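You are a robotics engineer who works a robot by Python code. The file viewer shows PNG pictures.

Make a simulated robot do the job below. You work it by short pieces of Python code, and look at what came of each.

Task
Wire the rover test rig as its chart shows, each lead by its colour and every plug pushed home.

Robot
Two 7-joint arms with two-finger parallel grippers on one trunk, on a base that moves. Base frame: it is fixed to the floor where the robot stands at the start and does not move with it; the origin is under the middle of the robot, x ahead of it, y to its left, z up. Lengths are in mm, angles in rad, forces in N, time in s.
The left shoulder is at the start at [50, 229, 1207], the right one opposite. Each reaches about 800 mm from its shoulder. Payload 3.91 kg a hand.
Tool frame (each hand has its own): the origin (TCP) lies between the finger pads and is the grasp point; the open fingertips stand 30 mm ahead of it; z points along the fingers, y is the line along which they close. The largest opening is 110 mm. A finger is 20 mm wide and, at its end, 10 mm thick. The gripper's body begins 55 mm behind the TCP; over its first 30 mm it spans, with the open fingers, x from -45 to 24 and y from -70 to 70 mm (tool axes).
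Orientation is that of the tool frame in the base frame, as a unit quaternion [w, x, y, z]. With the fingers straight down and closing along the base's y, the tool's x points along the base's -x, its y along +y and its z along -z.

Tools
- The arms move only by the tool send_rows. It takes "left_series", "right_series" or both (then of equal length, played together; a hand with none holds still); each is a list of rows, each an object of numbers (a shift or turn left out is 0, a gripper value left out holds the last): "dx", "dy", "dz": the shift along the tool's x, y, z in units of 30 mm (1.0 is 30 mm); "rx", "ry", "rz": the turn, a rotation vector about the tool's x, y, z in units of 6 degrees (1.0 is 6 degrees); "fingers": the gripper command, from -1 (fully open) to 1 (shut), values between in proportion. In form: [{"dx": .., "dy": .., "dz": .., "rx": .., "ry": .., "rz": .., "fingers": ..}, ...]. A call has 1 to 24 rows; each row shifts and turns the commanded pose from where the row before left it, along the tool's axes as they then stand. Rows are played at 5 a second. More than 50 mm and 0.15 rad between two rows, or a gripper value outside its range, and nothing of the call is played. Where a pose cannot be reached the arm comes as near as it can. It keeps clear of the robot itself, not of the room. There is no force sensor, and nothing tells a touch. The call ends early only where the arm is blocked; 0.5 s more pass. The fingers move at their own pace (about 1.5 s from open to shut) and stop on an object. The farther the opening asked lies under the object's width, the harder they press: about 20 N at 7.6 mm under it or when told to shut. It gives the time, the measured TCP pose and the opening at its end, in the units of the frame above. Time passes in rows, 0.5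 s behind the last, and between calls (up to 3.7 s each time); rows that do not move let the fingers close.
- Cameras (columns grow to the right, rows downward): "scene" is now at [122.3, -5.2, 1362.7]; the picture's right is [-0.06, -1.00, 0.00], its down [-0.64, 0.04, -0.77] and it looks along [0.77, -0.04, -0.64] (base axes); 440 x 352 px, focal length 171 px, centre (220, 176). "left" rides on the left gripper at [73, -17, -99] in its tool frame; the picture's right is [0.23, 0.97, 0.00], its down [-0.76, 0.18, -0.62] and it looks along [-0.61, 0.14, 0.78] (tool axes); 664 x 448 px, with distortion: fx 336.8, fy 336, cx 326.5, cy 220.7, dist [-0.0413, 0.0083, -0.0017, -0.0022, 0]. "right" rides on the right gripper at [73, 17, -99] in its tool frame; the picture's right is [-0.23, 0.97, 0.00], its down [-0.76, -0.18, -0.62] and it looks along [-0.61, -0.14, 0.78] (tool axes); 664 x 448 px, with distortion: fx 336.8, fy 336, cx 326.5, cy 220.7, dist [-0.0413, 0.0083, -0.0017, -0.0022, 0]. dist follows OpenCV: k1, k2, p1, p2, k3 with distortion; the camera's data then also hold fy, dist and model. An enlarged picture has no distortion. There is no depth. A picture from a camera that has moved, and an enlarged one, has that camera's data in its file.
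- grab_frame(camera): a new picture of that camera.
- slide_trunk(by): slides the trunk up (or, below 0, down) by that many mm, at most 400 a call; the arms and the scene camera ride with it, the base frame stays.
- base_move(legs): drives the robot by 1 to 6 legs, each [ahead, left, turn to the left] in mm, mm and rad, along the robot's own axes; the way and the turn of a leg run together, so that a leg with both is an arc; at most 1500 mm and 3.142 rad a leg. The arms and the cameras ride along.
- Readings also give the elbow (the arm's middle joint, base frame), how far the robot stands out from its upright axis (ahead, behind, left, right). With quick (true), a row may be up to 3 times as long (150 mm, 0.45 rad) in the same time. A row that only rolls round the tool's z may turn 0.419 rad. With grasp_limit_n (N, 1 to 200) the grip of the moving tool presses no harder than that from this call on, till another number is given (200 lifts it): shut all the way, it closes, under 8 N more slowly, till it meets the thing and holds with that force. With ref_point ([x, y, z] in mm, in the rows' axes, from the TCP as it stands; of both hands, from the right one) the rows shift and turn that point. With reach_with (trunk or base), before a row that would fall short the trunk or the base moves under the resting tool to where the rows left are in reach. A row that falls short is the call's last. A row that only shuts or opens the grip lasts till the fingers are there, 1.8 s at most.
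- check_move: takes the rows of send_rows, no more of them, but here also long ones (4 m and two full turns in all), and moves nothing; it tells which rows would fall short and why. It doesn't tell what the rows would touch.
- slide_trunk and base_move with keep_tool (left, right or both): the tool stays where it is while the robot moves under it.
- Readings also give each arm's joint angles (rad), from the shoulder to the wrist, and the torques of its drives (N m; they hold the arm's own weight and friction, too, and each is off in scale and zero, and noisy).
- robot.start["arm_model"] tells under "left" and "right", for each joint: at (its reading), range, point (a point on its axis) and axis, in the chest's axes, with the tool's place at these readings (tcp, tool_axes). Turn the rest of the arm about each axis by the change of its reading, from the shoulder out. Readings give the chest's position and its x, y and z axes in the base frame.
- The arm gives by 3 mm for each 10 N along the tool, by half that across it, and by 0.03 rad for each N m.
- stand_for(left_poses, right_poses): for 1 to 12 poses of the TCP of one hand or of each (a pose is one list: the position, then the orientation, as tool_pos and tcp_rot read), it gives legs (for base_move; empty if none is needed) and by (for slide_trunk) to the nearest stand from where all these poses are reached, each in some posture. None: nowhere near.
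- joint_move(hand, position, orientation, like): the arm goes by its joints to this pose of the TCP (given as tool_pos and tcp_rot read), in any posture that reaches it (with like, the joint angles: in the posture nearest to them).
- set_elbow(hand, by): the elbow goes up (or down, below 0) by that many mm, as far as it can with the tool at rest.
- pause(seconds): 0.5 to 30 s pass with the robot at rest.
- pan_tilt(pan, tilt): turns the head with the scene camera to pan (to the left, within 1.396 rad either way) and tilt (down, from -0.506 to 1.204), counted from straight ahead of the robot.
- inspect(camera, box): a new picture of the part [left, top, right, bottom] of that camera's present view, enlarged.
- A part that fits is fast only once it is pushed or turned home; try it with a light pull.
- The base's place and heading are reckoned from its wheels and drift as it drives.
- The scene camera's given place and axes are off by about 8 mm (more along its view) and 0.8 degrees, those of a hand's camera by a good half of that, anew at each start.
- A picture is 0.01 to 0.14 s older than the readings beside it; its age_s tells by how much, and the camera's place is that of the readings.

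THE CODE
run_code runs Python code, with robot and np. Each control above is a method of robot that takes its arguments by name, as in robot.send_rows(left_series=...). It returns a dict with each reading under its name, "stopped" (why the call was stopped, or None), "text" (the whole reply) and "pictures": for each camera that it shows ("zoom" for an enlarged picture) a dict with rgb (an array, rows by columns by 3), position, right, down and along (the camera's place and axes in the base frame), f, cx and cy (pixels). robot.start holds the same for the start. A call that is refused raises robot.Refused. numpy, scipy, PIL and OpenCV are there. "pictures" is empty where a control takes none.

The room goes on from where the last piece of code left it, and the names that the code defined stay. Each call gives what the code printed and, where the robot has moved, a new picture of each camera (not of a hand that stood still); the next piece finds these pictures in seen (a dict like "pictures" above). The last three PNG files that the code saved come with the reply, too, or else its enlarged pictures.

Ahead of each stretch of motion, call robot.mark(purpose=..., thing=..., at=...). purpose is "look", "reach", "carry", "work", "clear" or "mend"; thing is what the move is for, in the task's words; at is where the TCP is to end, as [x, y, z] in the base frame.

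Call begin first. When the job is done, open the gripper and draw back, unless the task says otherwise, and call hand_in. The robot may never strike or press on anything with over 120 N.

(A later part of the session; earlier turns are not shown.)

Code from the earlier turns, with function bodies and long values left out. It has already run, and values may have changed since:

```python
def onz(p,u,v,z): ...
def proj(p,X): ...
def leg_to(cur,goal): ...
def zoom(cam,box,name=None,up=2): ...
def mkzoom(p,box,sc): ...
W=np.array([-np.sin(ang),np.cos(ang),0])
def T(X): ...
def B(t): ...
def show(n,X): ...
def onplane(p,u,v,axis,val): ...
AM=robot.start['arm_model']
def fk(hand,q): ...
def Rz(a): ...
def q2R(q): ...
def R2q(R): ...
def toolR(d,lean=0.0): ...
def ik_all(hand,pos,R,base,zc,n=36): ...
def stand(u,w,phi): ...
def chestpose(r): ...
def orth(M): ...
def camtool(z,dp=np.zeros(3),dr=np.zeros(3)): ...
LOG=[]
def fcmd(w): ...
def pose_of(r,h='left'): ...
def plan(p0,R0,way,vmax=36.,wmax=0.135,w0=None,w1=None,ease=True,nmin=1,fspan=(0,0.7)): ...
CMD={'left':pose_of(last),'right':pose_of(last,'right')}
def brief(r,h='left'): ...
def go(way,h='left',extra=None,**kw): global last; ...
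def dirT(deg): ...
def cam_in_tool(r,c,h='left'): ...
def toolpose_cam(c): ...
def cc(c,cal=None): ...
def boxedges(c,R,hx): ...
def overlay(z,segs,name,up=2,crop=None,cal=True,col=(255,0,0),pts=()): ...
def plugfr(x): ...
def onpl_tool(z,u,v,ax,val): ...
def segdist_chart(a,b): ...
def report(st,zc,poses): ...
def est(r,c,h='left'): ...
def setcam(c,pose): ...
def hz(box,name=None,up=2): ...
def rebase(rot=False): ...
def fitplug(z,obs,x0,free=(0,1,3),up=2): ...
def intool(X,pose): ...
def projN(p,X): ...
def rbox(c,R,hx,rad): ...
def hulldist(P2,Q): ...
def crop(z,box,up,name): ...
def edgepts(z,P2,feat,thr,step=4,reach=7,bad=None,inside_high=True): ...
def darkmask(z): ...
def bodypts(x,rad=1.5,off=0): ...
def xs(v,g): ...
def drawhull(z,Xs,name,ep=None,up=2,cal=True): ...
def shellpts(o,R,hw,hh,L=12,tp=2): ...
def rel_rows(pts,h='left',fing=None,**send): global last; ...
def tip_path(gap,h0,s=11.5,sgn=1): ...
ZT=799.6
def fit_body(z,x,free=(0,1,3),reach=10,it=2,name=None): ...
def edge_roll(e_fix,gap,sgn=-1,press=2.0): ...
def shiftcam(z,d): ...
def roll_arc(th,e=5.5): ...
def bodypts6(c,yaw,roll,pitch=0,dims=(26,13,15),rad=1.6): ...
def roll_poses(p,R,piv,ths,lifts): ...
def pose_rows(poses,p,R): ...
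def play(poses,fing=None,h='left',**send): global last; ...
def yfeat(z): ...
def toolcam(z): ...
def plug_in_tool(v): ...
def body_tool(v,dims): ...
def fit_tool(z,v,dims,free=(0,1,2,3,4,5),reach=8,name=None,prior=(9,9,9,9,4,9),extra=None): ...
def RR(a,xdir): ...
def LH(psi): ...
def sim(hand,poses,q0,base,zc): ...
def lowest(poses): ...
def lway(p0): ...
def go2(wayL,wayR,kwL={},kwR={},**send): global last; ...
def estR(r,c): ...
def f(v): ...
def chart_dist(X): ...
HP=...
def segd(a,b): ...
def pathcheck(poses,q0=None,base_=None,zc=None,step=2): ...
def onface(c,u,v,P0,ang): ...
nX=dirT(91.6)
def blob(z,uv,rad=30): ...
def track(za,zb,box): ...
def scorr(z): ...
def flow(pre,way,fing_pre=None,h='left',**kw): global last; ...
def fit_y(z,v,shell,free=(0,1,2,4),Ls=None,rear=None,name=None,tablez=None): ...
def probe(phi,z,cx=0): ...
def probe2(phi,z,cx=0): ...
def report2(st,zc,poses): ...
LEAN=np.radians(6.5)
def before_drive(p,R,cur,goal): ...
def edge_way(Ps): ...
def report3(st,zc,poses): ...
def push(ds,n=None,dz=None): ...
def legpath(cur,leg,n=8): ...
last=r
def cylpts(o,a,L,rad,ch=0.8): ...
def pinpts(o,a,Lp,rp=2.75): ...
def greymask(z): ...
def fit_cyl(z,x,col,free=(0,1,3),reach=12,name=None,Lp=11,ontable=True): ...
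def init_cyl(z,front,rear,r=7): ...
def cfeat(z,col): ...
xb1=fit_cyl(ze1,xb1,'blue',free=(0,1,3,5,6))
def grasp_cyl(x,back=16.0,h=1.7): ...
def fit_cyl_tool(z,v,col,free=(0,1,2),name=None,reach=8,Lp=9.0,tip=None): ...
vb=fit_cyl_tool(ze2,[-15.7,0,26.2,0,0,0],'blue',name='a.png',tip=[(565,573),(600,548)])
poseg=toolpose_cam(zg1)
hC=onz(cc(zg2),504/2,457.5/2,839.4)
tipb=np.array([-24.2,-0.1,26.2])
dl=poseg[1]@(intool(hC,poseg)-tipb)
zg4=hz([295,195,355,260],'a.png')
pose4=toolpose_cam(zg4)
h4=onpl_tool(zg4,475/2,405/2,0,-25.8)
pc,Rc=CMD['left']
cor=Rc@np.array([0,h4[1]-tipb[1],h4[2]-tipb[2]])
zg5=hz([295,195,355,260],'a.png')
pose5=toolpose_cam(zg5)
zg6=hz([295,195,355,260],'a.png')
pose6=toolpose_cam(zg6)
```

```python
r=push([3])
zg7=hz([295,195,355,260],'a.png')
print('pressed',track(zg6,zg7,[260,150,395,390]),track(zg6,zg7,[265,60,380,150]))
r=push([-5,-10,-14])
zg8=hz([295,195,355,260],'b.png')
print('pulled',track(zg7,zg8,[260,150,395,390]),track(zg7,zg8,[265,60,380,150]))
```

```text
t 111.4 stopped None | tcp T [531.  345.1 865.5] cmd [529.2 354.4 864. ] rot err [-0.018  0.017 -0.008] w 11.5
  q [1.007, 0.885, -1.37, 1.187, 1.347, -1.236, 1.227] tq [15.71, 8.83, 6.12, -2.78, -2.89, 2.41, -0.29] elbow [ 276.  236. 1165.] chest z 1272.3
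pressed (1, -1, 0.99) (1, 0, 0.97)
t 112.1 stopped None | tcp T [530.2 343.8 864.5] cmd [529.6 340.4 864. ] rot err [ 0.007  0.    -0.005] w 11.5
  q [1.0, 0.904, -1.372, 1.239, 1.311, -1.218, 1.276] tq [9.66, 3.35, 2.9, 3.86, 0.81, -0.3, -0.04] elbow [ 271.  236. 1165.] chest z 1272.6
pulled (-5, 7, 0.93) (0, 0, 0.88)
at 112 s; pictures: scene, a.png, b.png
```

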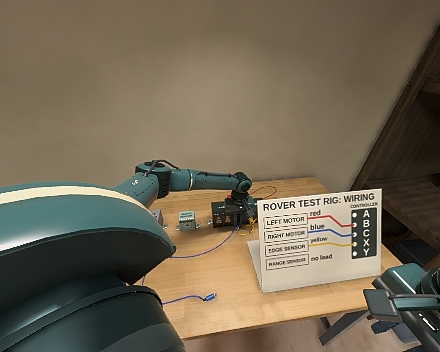

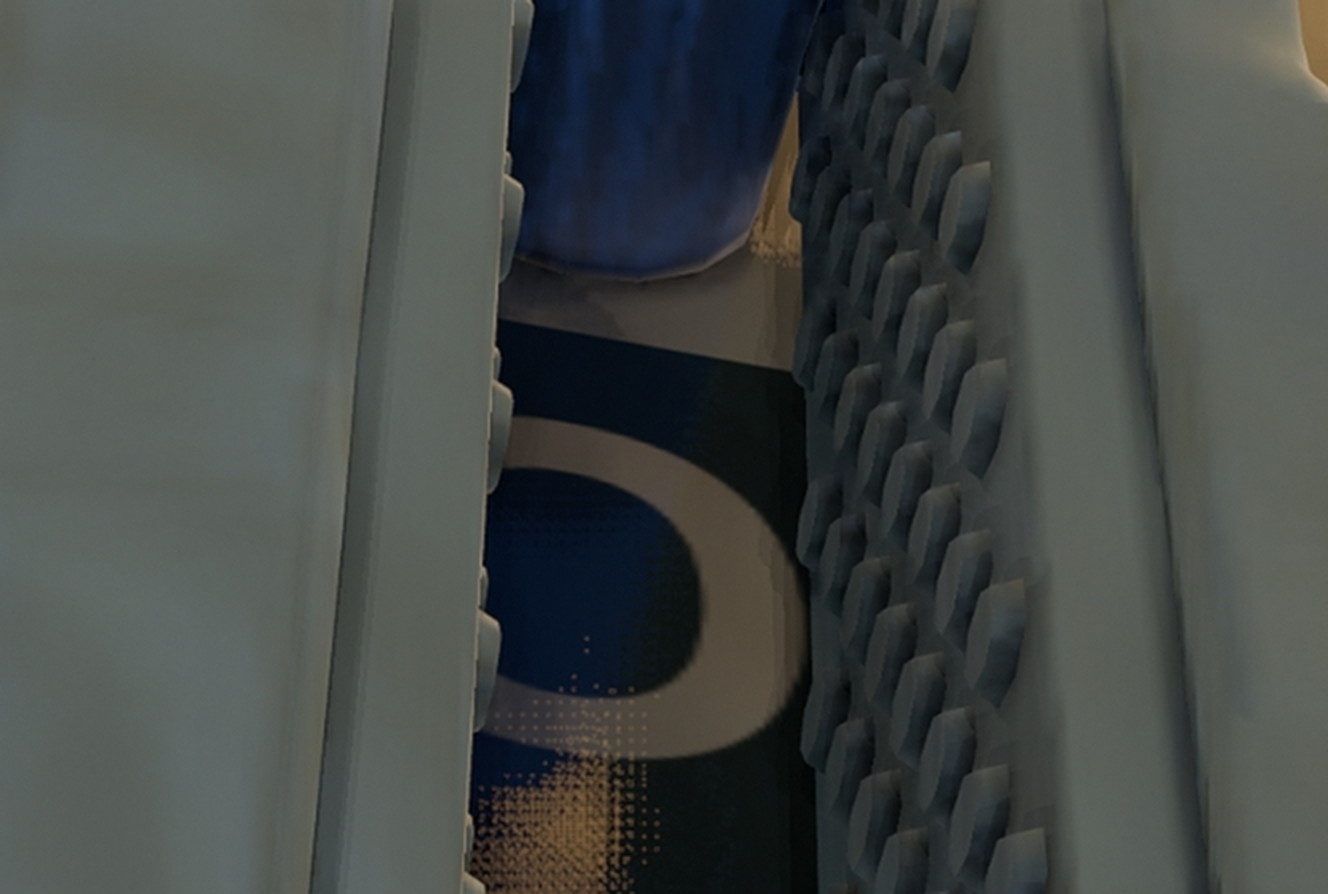

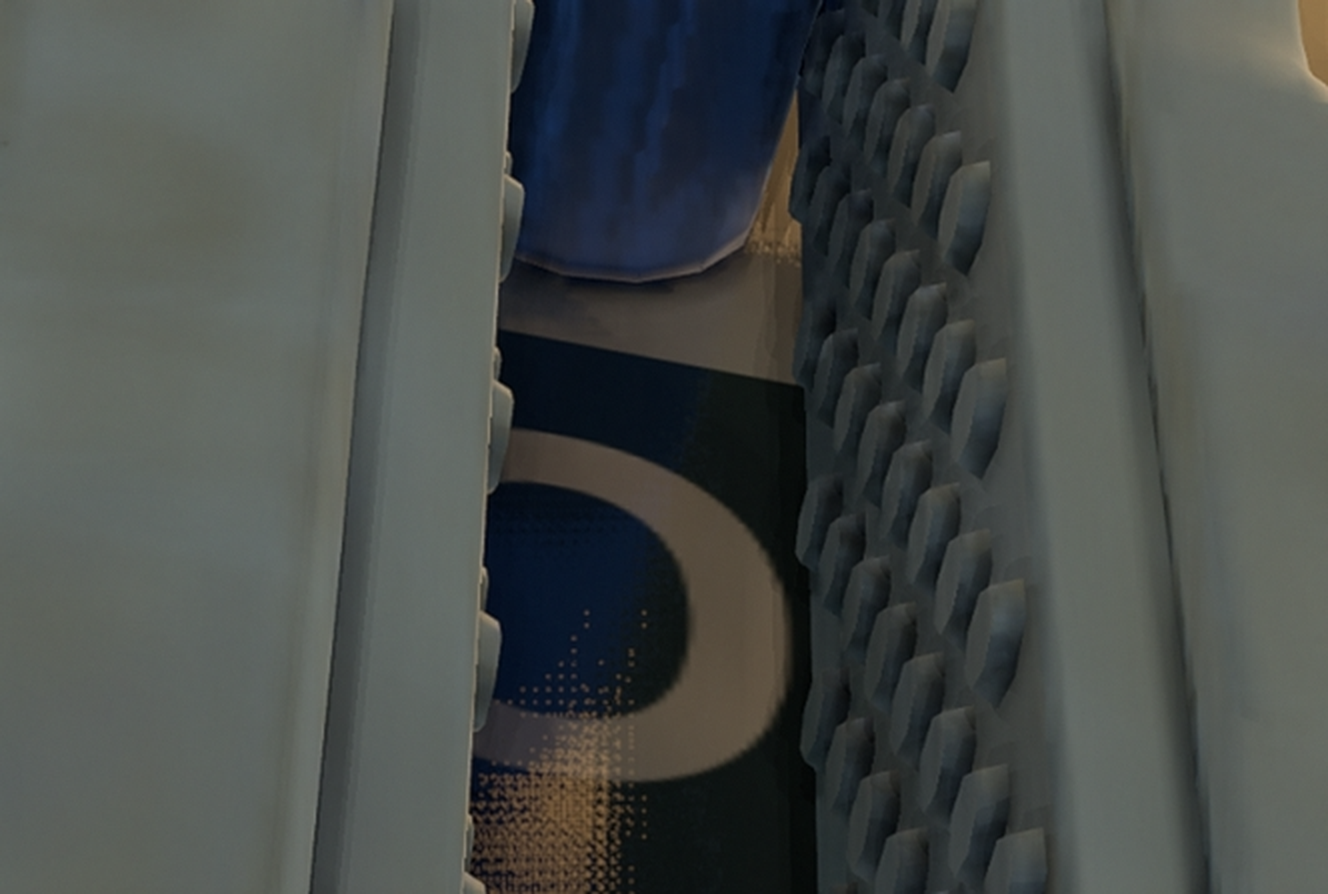

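```python
zs5=zoom('scene',[130,215,280,325],'a.png')
zs6=zoom('scene',[185,280,235,314],'b.png')
print(xb1)
print((proj(scorr(zs6),B(xb1[:3]))*2).round())
```

```text
[405.4453836   93.690997   806.0767862   11.68623372   0.
  26.70413822   6.4767862 ]
[450. 308.]
at 112 s; pictures: a.png, b.png
```

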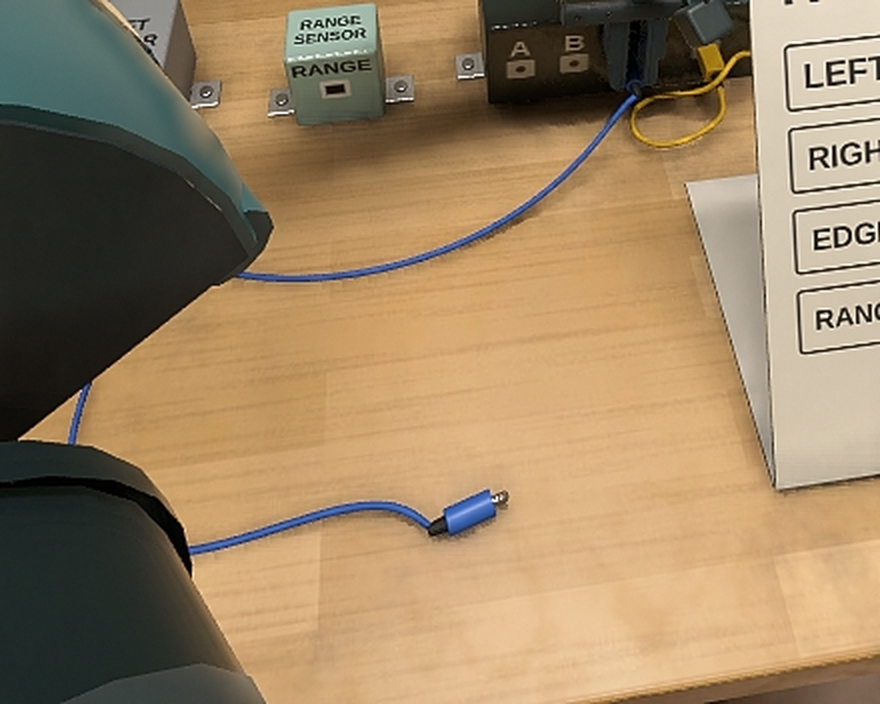

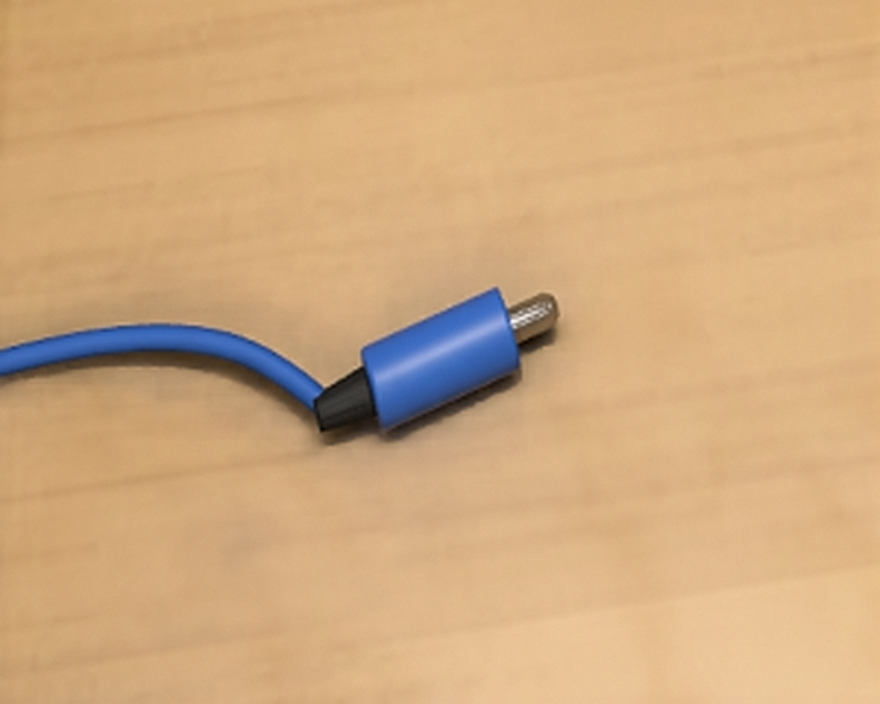

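```python
zz=scorr(zs6); f_=T(onz(zz,511/2,328/2,ZT+6.5)); b_=T(onz(zz,372/2,391/2,ZT+6.5)); d=f_-b_; yw=np.degrees(np.arctan2(d[1],d[0])); print(f_,b_,yw,np.linalg.norm(d))
a1=dirT(yw); hov=B([f_[0],f_[1],866])-16*a1
pc,Rc=CMD['left']; pn=pc+3.6*nX
pre_=[(pn,Rc),(pn,Rc),(pn,Rc)]
way=[(pn+[0,0,30]-2*nX,Rc),(B([490,300,905]),toolR(dirT(75))),(B([425,165,895]),toolR(dirT(35))),(hov,toolR(a1))]
rows,poses=plan(pn,Rc,way); print(len(rows)); pathcheck(poses)
```

```text
[416.39437044  89.28824962 806.1       ] [390.62865691  81.99329499 806.1       ] 15.808219911125306 26.778505497124616
12
0 [530. 343. 885.] hand 35 low 56 wrist 107 fore 107 upper 311 elb [ 265.  240. 1173.] [ 1.   0.9 -1.4  1.3  1.3 -1.3  1.3]
2 [502. 313. 904.] hand 32 low 75 wrist 96 fore 96 upper 353 elb [ 226.  241. 1189.] [ 1.   1.1 -1.4  1.5  1.3 -1.3  1.2]
4 [470. 268. 904.] hand 44 low 75 wrist 96 fore 96 upper 385 elb [ 191.  236. 1201.] [ 1.   1.2 -1.4  1.8  1.3 -1.2  1.1]
6 [446. 218. 901.] hand 36 low 71 wrist 116 fore 116 upper 402 elb [ 169.  230. 1208.] [ 0.9  1.3 -1.5  2.   1.2 -1.2  1. ]
8 [424. 163. 895.] hand 68 low 65 wrist 153 fore 153 upper 409 elb [ 158.  226. 1209.] [ 0.9  1.3 -1.5  2.2  1.1 -1.2  0.9]
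10 [405. 101. 873.] hand 116 low 44 wrist 193 fore 193 upper 403 elb [ 162.  224. 1192.] [ 0.8  1.3 -1.6  2.3  0.8 -1.2  0.9]
11 [401.  85. 866.] hand 124 low 36 wrist 203 fore 203 upper 398 elb [ 166.  223. 1184.] [ 0.8  1.2 -1.6  2.3  0.8 -1.2  0.9]
at 112 s; pictures: none, as the robot has not moved
```

```python
robot.mark(purpose='clear',thing='blue plug in socket C',at=[float(v) for v in pn+[0,0,30]])
r=play([(pn,Rc),(pn,Rc)],fing=[None,fcmd(26)])
robot.mark(purpose='reach',thing='second blue plug',at=[float(v) for v in hov])
r=flow([],way)
zh1=hz([235,85,415,225],'a.png')
zs7=zoom('scene',[205,195,270,247],'b.png')
```

```text
t 112.8 stopped None | tcp T [531.  344.9 864.8] cmd [529.5 344.  864. ] rot err [ 0.002  0.004 -0.008] w 25.8
  q [0.998, 0.899, -1.37, 1.225, 1.319, -1.218, 1.264] tq [11.52, 3.85, 4.15, 1.95, 0.1, -0.02, -0.11] elbow [ 273.  237. 1160.] chest z 1272.4
t 115.7 stopped None | tcp T [400.8  86.3 867.2] cmd [401.   84.9 866. ] rot err [ 0.002 -0.004  0.   ] w 25.8
  q [0.798, 1.237, -1.669, 2.3, 0.773, -1.171, 0.859] tq [4.92, 4.4, 2.22, 5.0, 0.13, -0.01, -0.04] elbow [ 164.  223. 1187.] chest z 1272.0
at 116 s; pictures: scene, left, a.png, b.png
```

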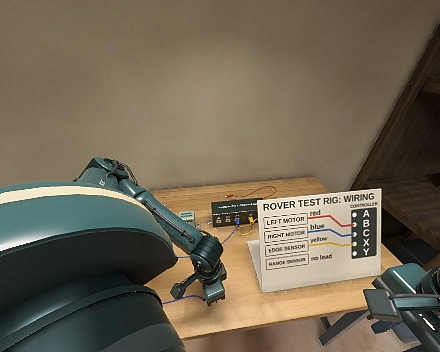

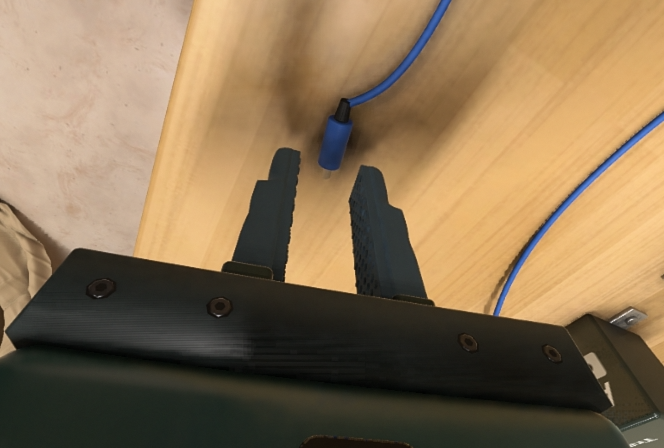

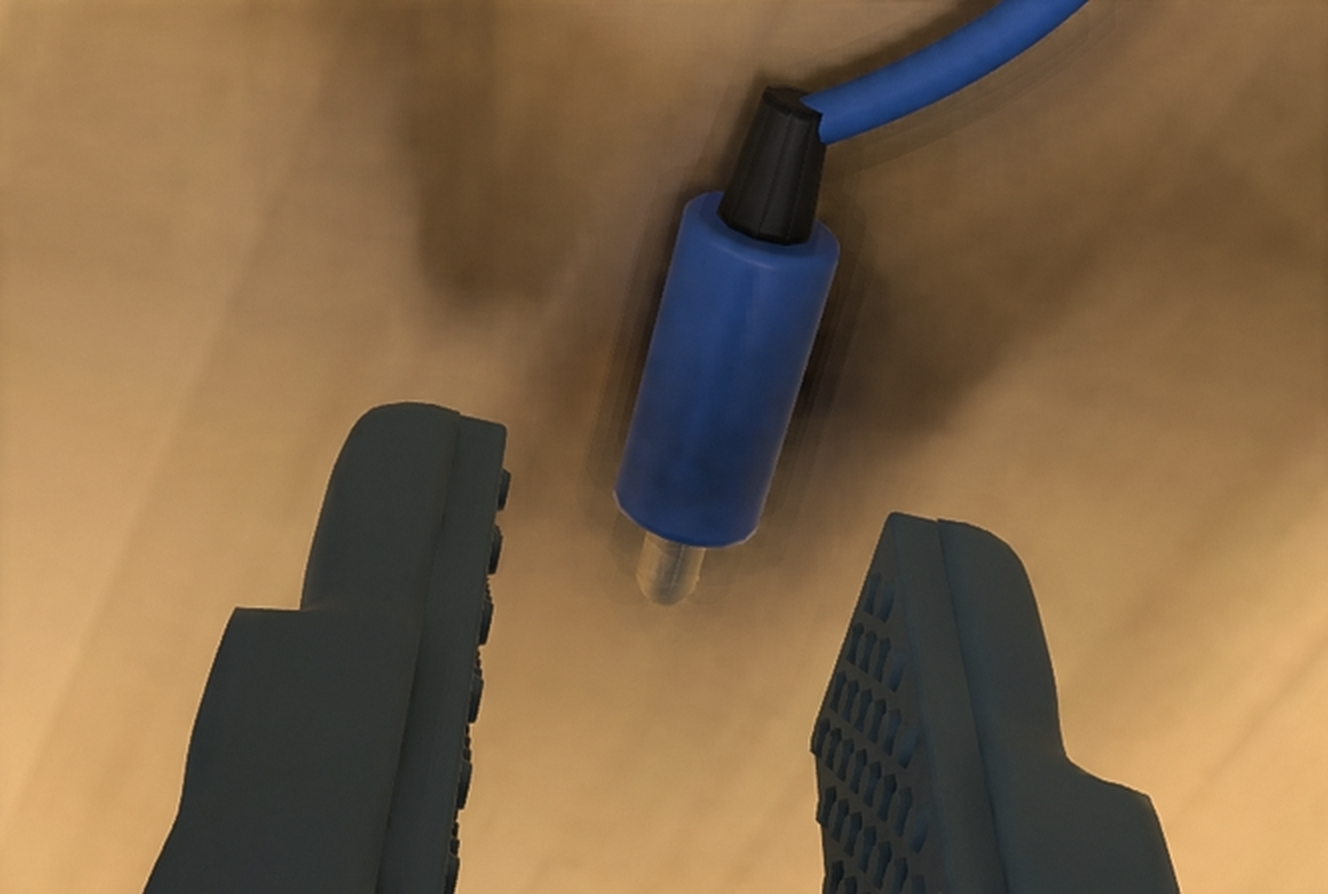

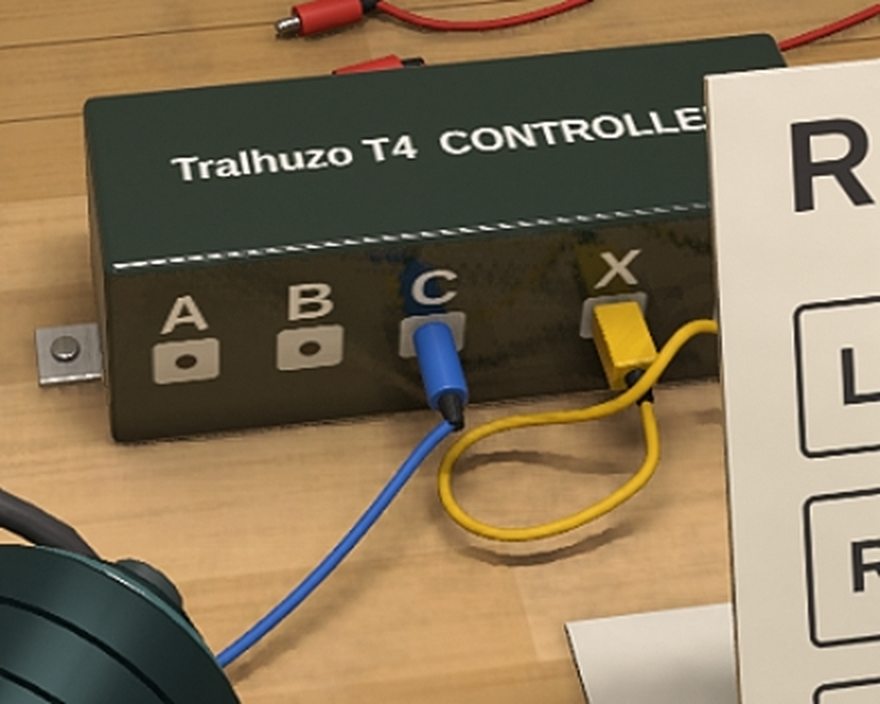

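```python
x=init_cyl(zh1,(686,505),(760,228),r=6.48); x[5]=26.7
xb1=fit_cyl(zh1,x,'blue',free=(0,1,3),name='a.png',Lp=9)
print(LEAN)
```

```text
[409.5   92.57 806.08  16.16   0.    26.7    6.48] 135 res 0.39 tool [-10.27   3.73  60.49] [-1.     0.006  0.004]
0.11344640137963143
at 116 s; pictures: a.png
```

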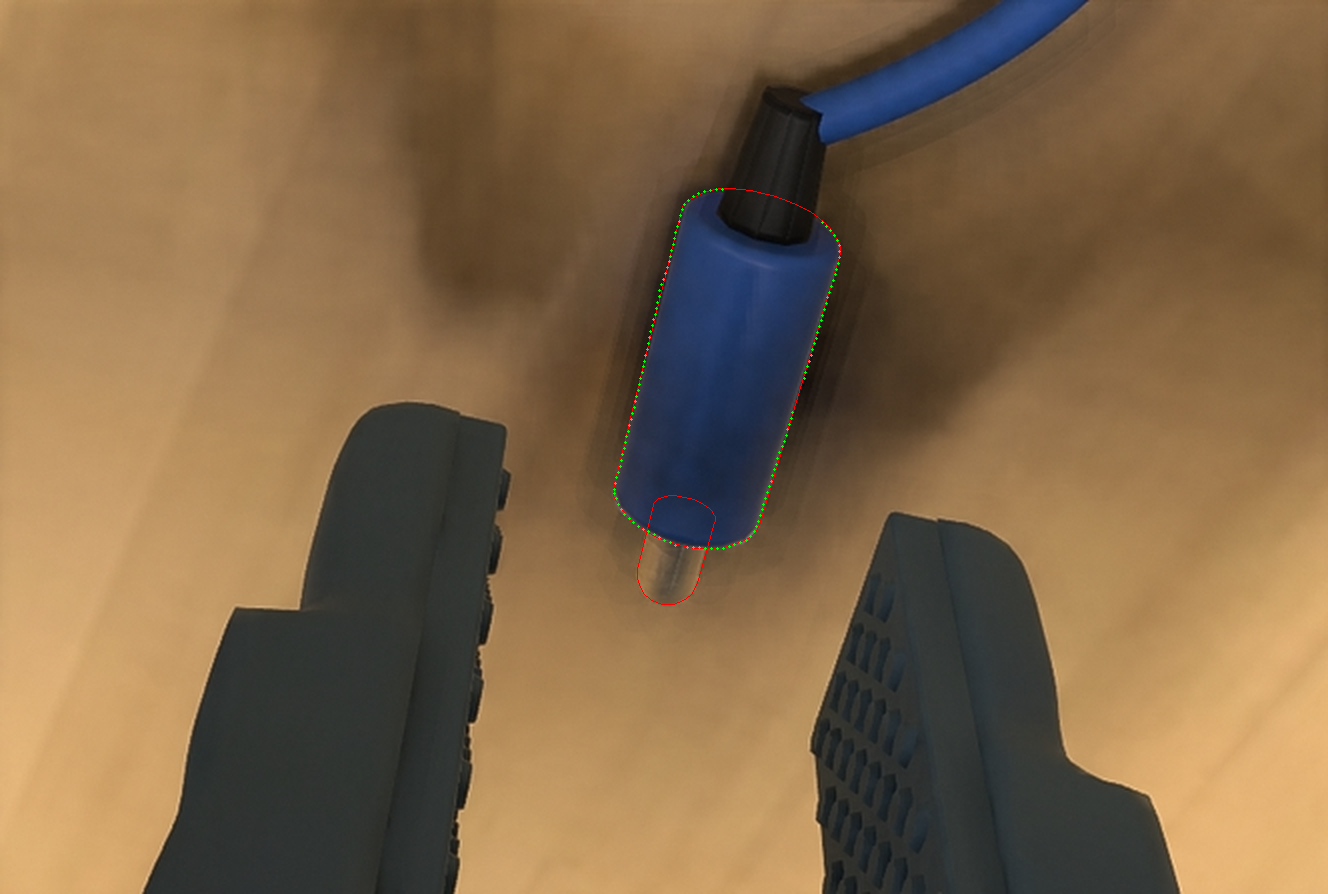

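```python
a1=dirT(xb1[3]); robot.mark(purpose='reach',thing='second blue plug',at=[float(v) for v in B([xb1[0],xb1[1],ZT+31.7])-16*a1])
r=grasp_cyl(xb1)
zh2=hz([250,130,400,280],'a.png')
vb1=fit_cyl_tool(zh2,vb,'blue',name='b.png')
```

```text
t 117.0 stopped None | tcp T [394.8  87.9 830.9] cmd [394.1  88.1 831.3] rot err [-0.002  0.008 -0.006] w 25.8
  q [0.738, 1.192, -1.691, 2.196, 0.726, -1.1, 0.852] tq [5.77, 5.02, 2.45, 4.34, 0.14, -0.02, -0.09] elbow [ 172.  221. 1171.] chest z 1272.0
t 117.5 stopped None | tcp T [395.  88. 831.] cmd [394.1  88.1 831.3] rot err [-0.002  0.008 -0.006] w 12.0
  q [0.738, 1.192, -1.691, 2.197, 0.726, -1.1, 0.852] tq [5.27, 5.14, 1.84, 4.74, 0.08, 0.06, -0.07] elbow [ 172.  221. 1171.] chest z 1272.0
in tool [-14.82  -0.24  24.16   0.     0.     0.  ] 35 res 0.31 tip [-23.82  -0.24  24.16]
at 118 s; pictures: scene, left, a.png, b.png
```

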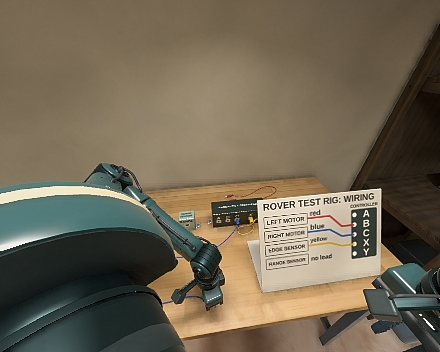

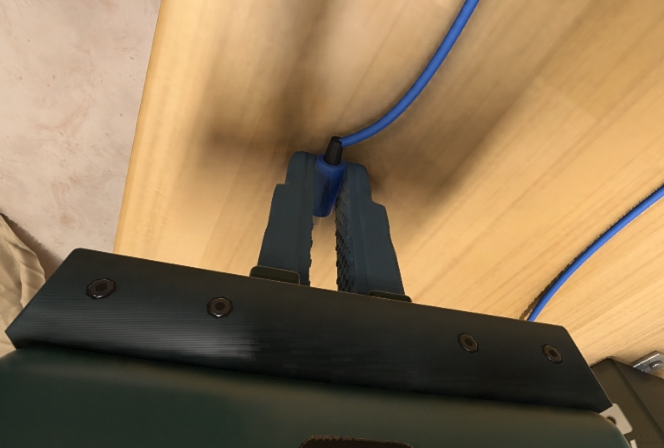

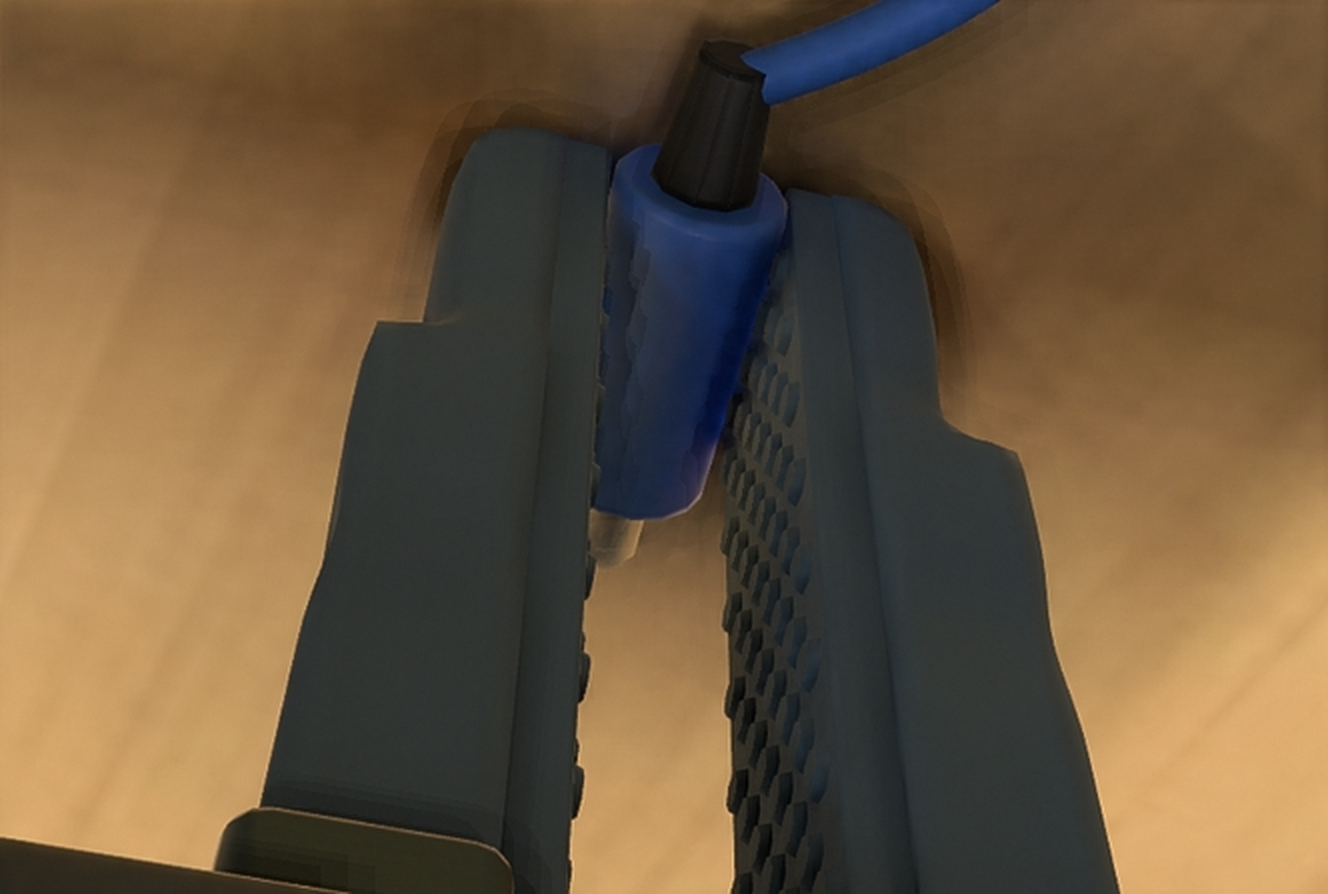

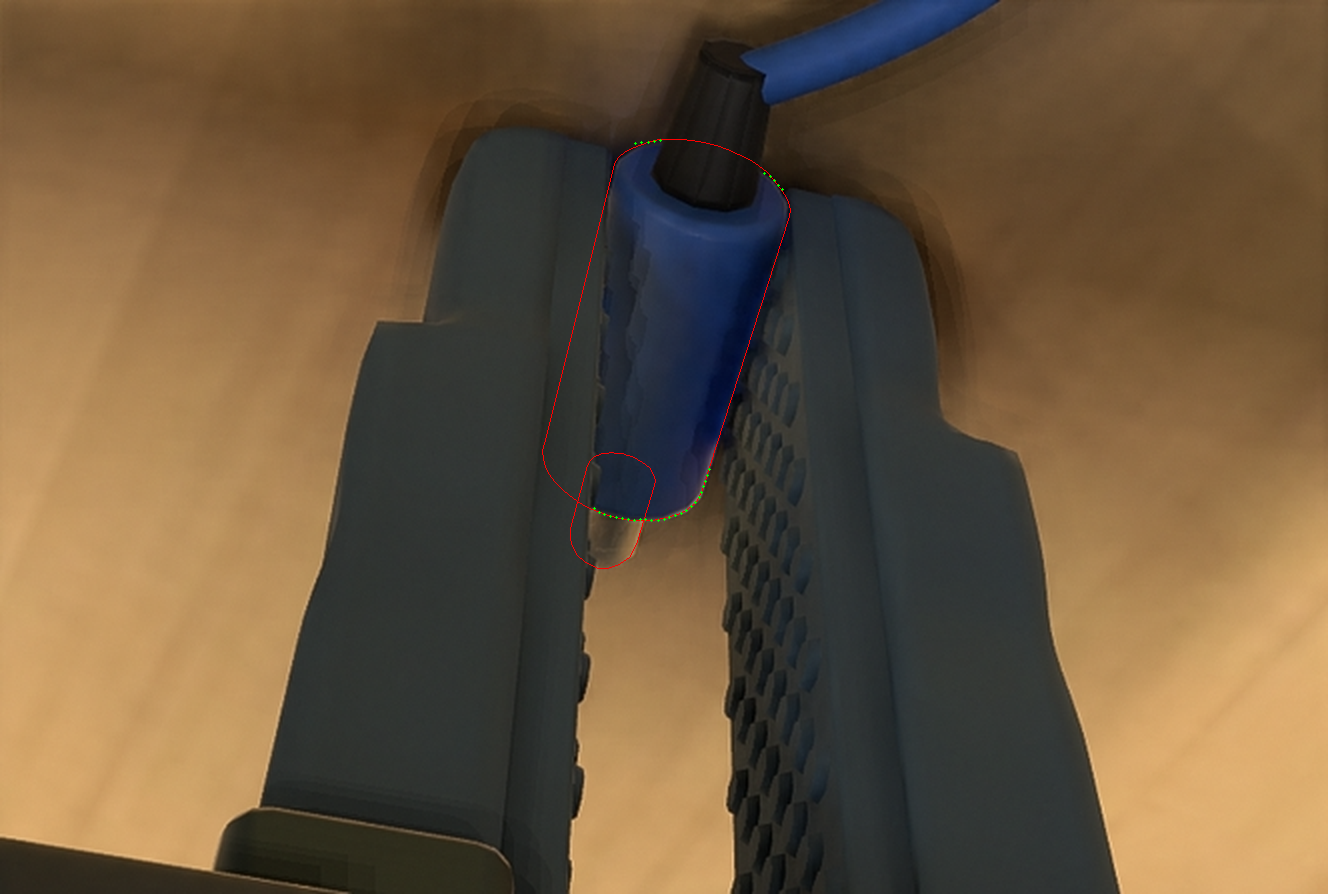

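```python
tipb1=np.array([-24.2,-0.15,24.7])
RM=B([929,371,839.4]); RI=toolR(nX)
pRM=RM-RI@tipb1
print(T(pRM))
def clear_table(st,zc,P,R):
    out=[]
    for s,q,e,wr in ik_all('left',P,R,st,zc):
        Rb=Rz(st[2]); o=np.array([st[0],st[1],zc]); pts=[Rb@x+o for x in fk('left',q)[2]]
        out.append((s,round(segd(pts[3],pts[5])),round(segd(pts[1],pts[3])),T(e).round().tolist(),q.round(1).tolist()))
    return out
for stn in [(640,-252,62),(680,-250,62),(720,-248,62),(680,-250,55)]:
    st=stand(*stn); print(stn)
    for o_ in clear_table(st,1275,pRM-10*nX,RI):
        if 90<=o_[0]<=165: print('  ',o_)
print(chart_dist(pRM-10*nX+HP@RI.T).min())
for l in LOG[-40:]:
    if l['robot x, y, heading'][0]>800: print(l['time'],T(l['left_tool_pos']).round(),T(l['left_elbow']).round(),l['left_joint angles'],l['robot x, y, heading'])
```

```text
[929.52576214 346.80524697 864.1       ]
(640, -252, 62)
   (90, 66, 94, [663.0, 250.0, 1162.0], [1.1, 0.8, -1.4, 1.0, 1.4, -1.2, 1.4])
   (105, 76, 125, [676.0, 257.0, 1193.0], [1.2, 0.8, -1.8, 1.0, 1.6, -1.1, 1.4])
   (120, 81, 154, [694.0, 257.0, 1222.0], [1.4, 0.7, -2.1, 1.0, 1.8, -1.0, 1.3])
   (135, 82, 178, [716.0, 250.0, 1247.0], [1.5, 0.7, -2.4, 1.0, 2.1, -0.8, 1.3])
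(680, -250, 62)
   (90, 71, 96, [659.0, 262.0, 1162.0], [1.0, 0.9, -1.3, 1.2, 1.3, -1.2, 1.4])
   (105, 82, 133, [674.0, 271.0, 1199.0], [1.2, 0.9, -1.7, 1.2, 1.5, -1.1, 1.4])
   (120, 86, 167, [696.0, 273.0, 1233.0], [1.4, 0.9, -2.1, 1.2, 1.7, -0.9, 1.4])
   (135, 87, 194, [724.0, 267.0, 1262.0], [1.6, 0.8, -2.5, 1.2, 2.0, -0.8, 1.4])
(720, -248, 62)
   (90, 73, 97, [658.0, 267.0, 1162.0], [0.8, 1.0, -1.2, 1.3, 1.3, -1.2, 1.4])
   (105, 85, 139, [675.0, 279.0, 1202.0], [1.2, 1.0, -1.7, 1.3, 1.5, -1.1, 1.5])
   (120, 89, 175, [700.0, 283.0, 1240.0], [1.4, 1.0, -2.1, 1.3, 1.7, -0.9, 1.5])
   (135, 90, 204, [731.0, 279.0, 1272.0], [1.6, 0.9, -2.5, 1.3, 1.9, -0.7, 1.4])
(680, -250, 55)
   (90, 65, 93, [664.0, 246.0, 1162.0], [1.1, 0.7, -1.5, 1.0, 1.4, -1.2, 1.3])
   (105, 75, 126, [677.0, 253.0, 1194.0], [1.3, 0.7, -1.8, 1.0, 1.6, -1.1, 1.4])
   (120, 80, 155, [696.0, 254.0, 1224.0], [1.4, 0.7, -2.1, 1.0, 1.8, -1.0, 1.3])
   (135, 82, 180, [719.0, 247.0, 1249.0], [1.5, 0.6, -2.4, 1.0, 2.1, -0.8, 1.3])
35.40664077136181
85.7 [641. 396. 937.] [ 415.  221. 1166.] [-0.328, 1.194, 0.251, 1.499, 1.311, -1.518, 0.941] [895.4, -745.3, 0.185]
87.0 [723. 386. 935.] [ 477.  235. 1140.] [0.155, 1.103, -0.134, 1.45, 1.203, -1.607, 1.061] [895.9, -745.5, 0.185]
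89.1 [723. 386. 935.] [ 481.  268. 1243.] [1.005, 1.4, -1.4, 1.45, 1.63, -1.222, 1.121] [895.9, -745.5, 0.185]
90.8 [774. 329. 870.] [ 518.  274. 1204.] [0.913, 1.225, -1.421, 1.461, 1.522, -1.105, 1.306] [895.9, -745.5, 0.185]
92.3 [774. 343. 865.] [ 531.  273. 1198.] [0.908, 1.199, -1.414, 1.386, 1.545, -1.11, 1.246] [895.9, -745.5, 0.185]
93.6 [774. 353. 864.] [ 532.  271. 1196.] [0.909, 1.182, -1.401, 1.321, 1.574, -1.129, 1.187] [895.9, -745.5, 0.185]
94.1 [774. 353. 864.] [ 533.  270. 1196.] [0.909, 1.176, -1.401, 1.309, 1.58, -1.134, 1.178] [895.8, -745.6, 0.185]
95.1 [774. 352. 863.] [ 528.  275. 1198.] [0.904, 1.196, -1.401, 1.356, 1.545, -1.11, 1.222] [897.6, -745.5, 0.184]
96.0 [773. 352. 865.] [ 529.  273. 1196.] [0.904, 1.19, -1.4, 1.346, 1.553, -1.117, 1.211] [897.5, -745.7, 0.184]
97.6 [761. 392. 936.] [ 510.  273. 1225.] [1.054, 1.286, -1.386, 1.333, 1.62, -1.283, 1.112] [897.5, -745.7, 0.184]
at 118 s; pictures: none, as the robot has not moved
```

```python
tg=dict(near=(B([537,516,831]),toolR(dirT(196))),far=(B([527,553,831]),toolR(dirT(197))),farhov=(B([527,553,866]),toolR(dirT(197))),Bs=(B([490,324,864]),RI),LM=(B([168,335,864]),RI))
for stn,zc in [((640,-252,62),1275),((640,-252,62),1180),((560,-256,55),1200)]:
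    st=stand(*stn); print(stn,zc,'shoulder',T(Rz(st[2])@np.array(AM['left']['point'][1])+[st[0],st[1],zc]).round())
    for k,(P,R) in tg.items():
        o=[o_ for o_ in clear_table(st,zc,P,R) if o_[0] in (90,120)]
        print('  ',k,o)
print(AM['left']['range'])
```

```text
(640, -252, 62) 1275 shoulder [ 577.  -26. 1275.]
   near [(90, 91, 97, [498.0, 245.0, 1146.0], [0.3, 1.1, -0.4, 0.5, 1.5, -1.1, 2.1]), (120, 110, 117, [505.0, 258.0, 1172.0], [0.5, 1.2, -1.2, 0.5, 2.0, -1.0, 2.0])]
   far []
   farhov []
   Bs [(90, 105, 271, [318.0, 102.0, 1161.0], [-1.0, 0.8, 0.7, 1.7, 1.1, -1.2, 0.8])]
   LM [(90, 297, 275, [314.0, 96.0, 1163.0], [-1.0, 0.8, 1.1, 0.7, 1.4, -1.2, -0.4])]
(640, -252, 62) 1180 shoulder [ 577.  -26. 1180.]
   near [(90, 112, 112, [442.0, 242.0, 1099.0], [-0.2, 1.3, 0.0, 0.9, 1.4, -1.3, 2.3]), (120, 125, 125, [456.0, 259.0, 1154.0], [0.6, 1.5, -1.2, 0.9, 1.9, -1.1, 2.2])]
   far [(90, 69, 63, [501.0, 264.0, 1099.0], [0.6, 1.3, -0.6, 0.5, 1.5, -1.3, 2.0]), (120, 81, 75, [507.0, 271.0, 1124.0], [0.9, 1.3, -1.5, 0.5, 2.0, -1.2, 2.0])]
   farhov [(90, 94, 87, [480.0, 262.0, 1117.0], [0.5, 1.3, -0.5, 0.6, 1.5, -1.4, 2.1]), (120, 112, 104, [489.0, 270.0, 1152.0], [1.2, 1.4, -1.8, 0.6, 2.0, -1.2, 2.1])]
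   Bs []
   LM []
(560, -256, 55) 1200 shoulder [ 470.  -40. 1200.]
   near [(90, 134, 142, [420.0, 253.0, 1109.0], [0.9, 1.1, -1.0, 0.7, 1.5, -1.3, 2.3]), (120, 139, 148, [433.0, 265.0, 1149.0], [1.3, 1.1, -1.9, 0.7, 2.0, -1.1, 2.3])]
   far []
   farhov []
   Bs [(90, 109, 284, [246.0, 162.0, 1124.0], [-0.9, 1.2, 0.6, 1.9, 1.3, -1.4, 1.1])]
   LM []
[[-1.15192, 2.96706], [-0.40143, 2.56563], [-2.56563, 2.56563], [0.03491, 2.51327], [-2.86234, 2.86234], [-2.00713, 2.00713], [-3.00197, 3.00197]]
at 118 s; pictures: none, as the robot has not moved
```

```python
cur=tuple(last['robot x, y, heading']); st3=stand(660,-253,62); leg=leg_to(cur,st3); print(leg)
lp=legpath(cur,leg); print([round(4+0.028*(T([x,y,0])[0]-365)-T([x,y,0])[1]) for x,y,h in lp])
Pa,Ra=B([820,378,935]),toolR(nX,0.08)
pb,Rb_=before_drive(Pa,Ra,cur,st3); print(T(pb))
p0,R0=CMD['left']
way=[(p0+[0,0,45]+8*W,R0),(B([410,230,920]),toolR(dirT(60))),(pb,Rb_)]
rows,poses=plan(p0,R0,way); print(len(rows)); pathcheck(poses)
Q=sim('left',poses,last['left_joint angles'],cur,last['chest position'][2]); qd=Q[-1]
print('drive')
for b_ in lp:
    p,R=before_drive(pb,Rb_,b_,cur); pathcheck([(p,R)],q0=list(qd),base_=b_)
print('down')
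preRM=pRM-12*nX
wayRM=[(B([890,352,925]),toolR(nX,0.08)),(preRM+[0,0,30],toolR(nX,0.04)),(preRM+[0,0,5],RI)]
rows,poses=plan(Pa,Ra,wayRM); pathcheck(poses,q0=list(qd),base_=st3,step=1)
```

```text
[244.22831885449938, -143.31165794525953, -0.17346707480056703]
[270, 267, 264, 262, 261, 261, 262, 263, 265]
[426.15668567 383.48750823 935.        ]
14
0 [394.  90. 851.] hand 127 low 22 wrist 201 fore 201 upper 400 elb [ 164.  222. 1184.] [ 0.8  1.2 -1.7  2.3  0.7 -1.1  0.9]
2 [395. 111. 890.] hand 126 low 61 wrist 201 fore 201 upper 416 elb [ 147.  221. 1209.] [ 0.8  1.3 -1.6  2.3  0.9 -1.2  0.9]
4 [401. 156. 907.] hand 91 low 77 wrist 180 fore 180 upper 425 elb [ 137.  219. 1225.] [ 0.9  1.4 -1.5  2.2  1.  -1.2  1. ]
6 [408. 209. 917.] hand 74 low 87 wrist 158 fore 158 upper 427 elb [ 135.  219. 1232.] [ 0.9  1.4 -1.5  2.1  1.2 -1.2  1. ]
8 [413. 260. 925.] hand 86 low 95 wrist 153 fore 153 upper 425 elb [ 140.  222. 1233.] [ 1.   1.4 -1.4  1.9  1.3 -1.2  1.1]
10 [419. 313. 931.] hand 94 low 101 wrist 170 fore 170 upper 416 elb [ 154.  228. 1228.] [ 1.   1.3 -1.4  1.7  1.4 -1.2  1.2]
12 [425. 369. 935.] hand 90 low 104 wrist 204 fore 204 upper 399 elb [ 178.  236. 1219.] [ 1.   1.3 -1.4  1.4  1.5 -1.3  1.2]
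13 [426. 383. 935.] hand 95 low 105 wrist 215 fore 215 upper 392 elb [ 186.  238. 1216.] [ 1.1  1.2 -1.4  1.4  1.5 -1.3  1.2]
drive
0 [426. 383. 935.] hand 95 low 105 wrist 215 fore 215 upper 392 elb [ 186.  238. 1216.] [ 1.1  1.2 -1.4  1.4  1.5 -1.3  1.2]
0 [475. 387. 935.] hand 69 low 105 wrist 191 fore 191 upper 351 elb [ 232.  246. 1216.] [ 1.1  1.2 -1.4  1.4  1.5 -1.3  1.2]
0 [525. 389. 935.] hand 53 low 105 wrist 176 fore 173 upper 311 elb [ 278.  253. 1216.] [ 1.1  1.2 -1.4  1.4  1.5 -1.3  1.2]
0 [574. 389. 935.] hand 52 low 105 wrist 174 fore 158 upper 273 elb [ 325.  260. 1216.] [ 1.1  1.2 -1.4  1.4  1.5 -1.3  1.2]
0 [623. 389. 935.] hand 52 low 105 wrist 173 fore 147 upper 236 elb [ 371.  265. 1216.] [ 1.1  1.2 -1.4  1.4  1.5 -1.3  1.2]
0 [672. 388. 935.] hand 50 low 105 wrist 172 fore 140 upper 203 elb [ 418.  269. 1216.] [ 1.1  1.2 -1.4  1.4  1.5 -1.3  1.2]
0 [722. 386. 935.] hand 48 low 105 wrist 170 fore 138 upper 176 elb [ 465.  272. 1216.] [ 1.1  1.2 -1.4  1.4  1.5 -1.3  1.2]
0 [771. 382. 935.] hand 44 low 105 wrist 167 fore 138 upper 157 elb [ 511.  275. 1216.] [ 1.1  1.2 -1.4  1.4  1.5 -1.3  1.2]
0 [820. 378. 935.] hand 40 low 105 wrist 163 fore 138 upper 151 elb [ 558.  276. 1216.] [ 1.1  1.2 -1.4  1.4  1.5 -1.3  1.2]
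down
0 [836. 373. 934.] hand 35 low 104 wrist 158 fore 135 upper 147 elb [ 570.  276. 1212.] [ 1.1  1.2 -1.4  1.4  1.5 -1.3  1.2]
1 [865. 362. 931.] hand 28 low 101 wrist 146 fore 127 upper 139 elb [ 594.  276. 1204.] [ 1.1  1.1 -1.4  1.3  1.5 -1.3  1.3]
2 [891. 351. 925.] hand 22 low 94 wrist 134 fore 117 upper 131 elb [ 617.  273. 1196.] [ 1.1  1.  -1.4  1.3  1.5 -1.3  1.3]
3 [920. 339. 909.] hand 17 low 79 wrist 114 fore 100 upper 120 elb [ 644.  267. 1186.] [ 1.1  0.9 -1.4  1.2  1.4 -1.3  1.4]
4 [930. 335. 886.] hand 24 low 56 wrist 100 fore 82 upper 108 elb [ 657.  262. 1175.] [ 1.1  0.9 -1.4  1.2  1.4 -1.3  1.4]
5 [930. 335. 869.] hand 31 low 40 wrist 95 fore 72 upper 101 elb [ 660.  259. 1168.] [ 1.1  0.9 -1.4  1.1  1.4 -1.2  1.4]
at 118 s; pictures: none, as the robot has not moved
```

```python
Pa,Ra=B([830,380,935]),toolR(nX,0.13)
pb,Rb_=before_drive(Pa,Ra,cur,st3)
way=[(p0+[0,0,45]+8*W,R0),(B([412,230,920]),toolR(dirT(60))),(pb,Rb_)]
robot.mark(purpose='carry',thing='blue plug to RIGHT MOTOR',at=[float(v) for v in pRM-12*nX])
r=flow([],way)
zs8=zoom('scene',[130,190,290,318],'a.png')
zi1=hz([200,60,470,242],'b.png')
```

```text
t 120.7 stopped None | tcp T [435.4 385.8 934.7] cmd [435.7 387.2 935. ] rot err [-0.003  0.004  0.   ] w 11.9
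  q [1.042, 1.169, -1.316, 1.271, 1.573, -1.342, 1.169] tq [9.78, 6.31, 4.52, 1.67, 0.14, 0.09, -0.15] elbow [ 202.  235. 1209.] chest z 1274.8
at 121 s; pictures: scene, left, a.png, b.png
```

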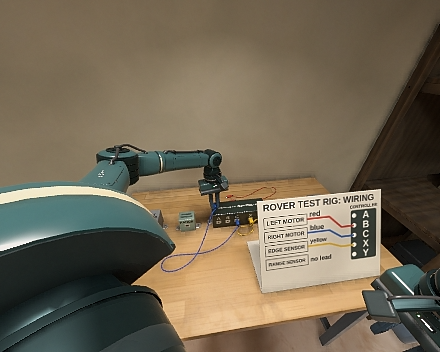

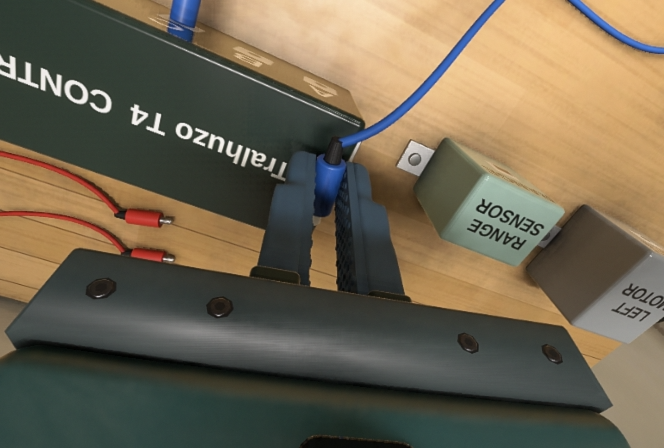

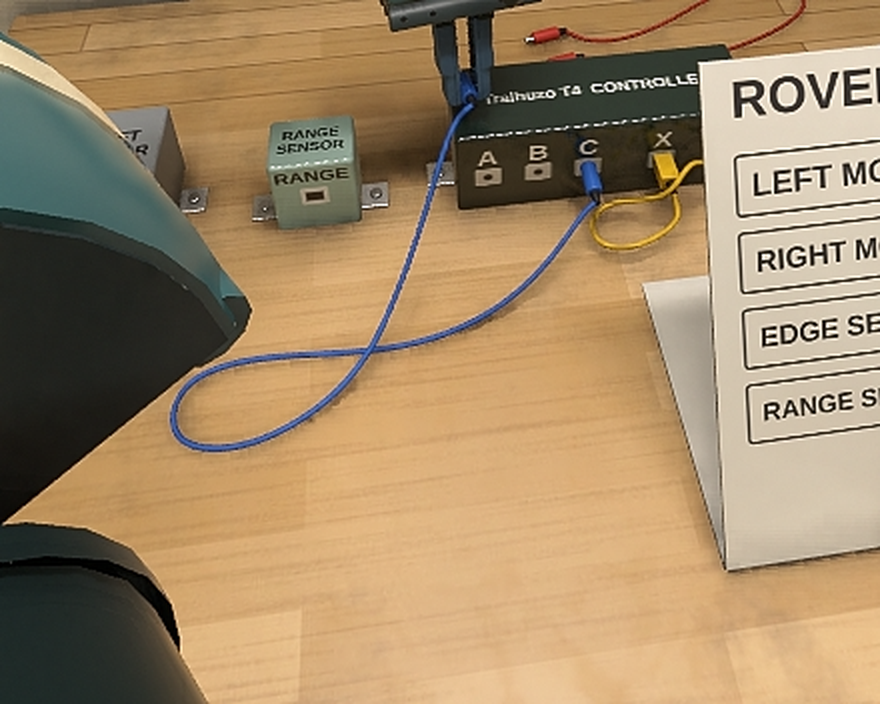

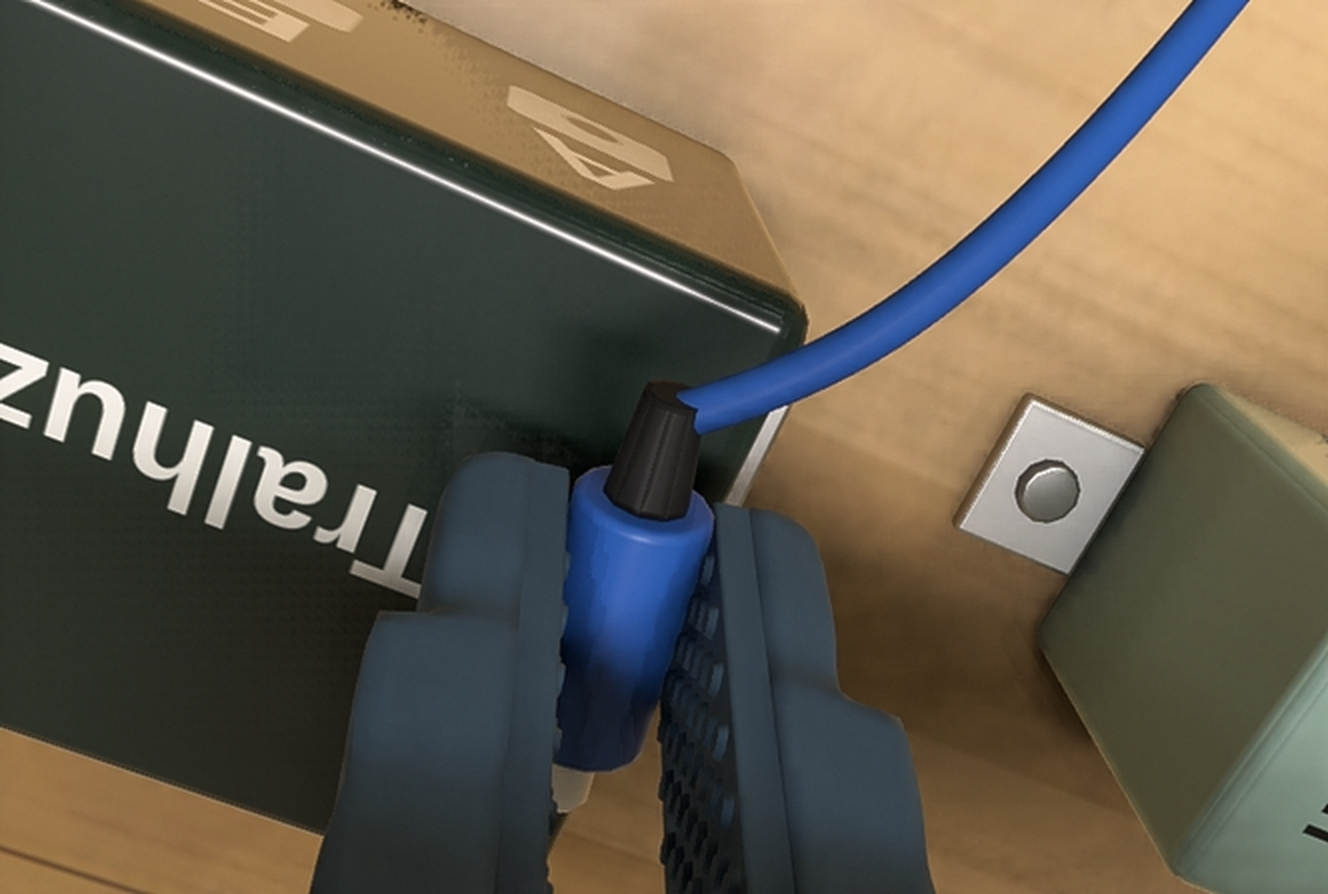

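```python
zred=hz([95,190,205,270],'a.png'); zLM2=hz([520,180,664,350],'b.png')
cur=tuple(last['robot x, y, heading']); leg=leg_to(cur,st3)
r=robot.base_move(legs=[leg]); last=r; LOG.append(r); rebase(rot=True); brief(r); print(r['robot x, y, heading'],T([*r['robot x, y, heading'][:2],0]))
```

```text
t 123.0 stopped None | tcp T [833.2 374.7 935.2] cmd [833.5 374.6 935. ] rot err [-0.002  0.    -0.001] w 11.9
  q [1.042, 1.169, -1.316, 1.272, 1.571, -1.34, 1.169] tq [10.19, 5.45, 4.39, 1.77, 0.09, -0.07, -0.02] elbow [ 577.  273. 1213.] chest z 1275.7
[918.9, -754.6, 0.173] [ 659.2384673  -252.64966502    0.        ]
at 123 s; pictures: scene, right, left, a.png, b.png
```

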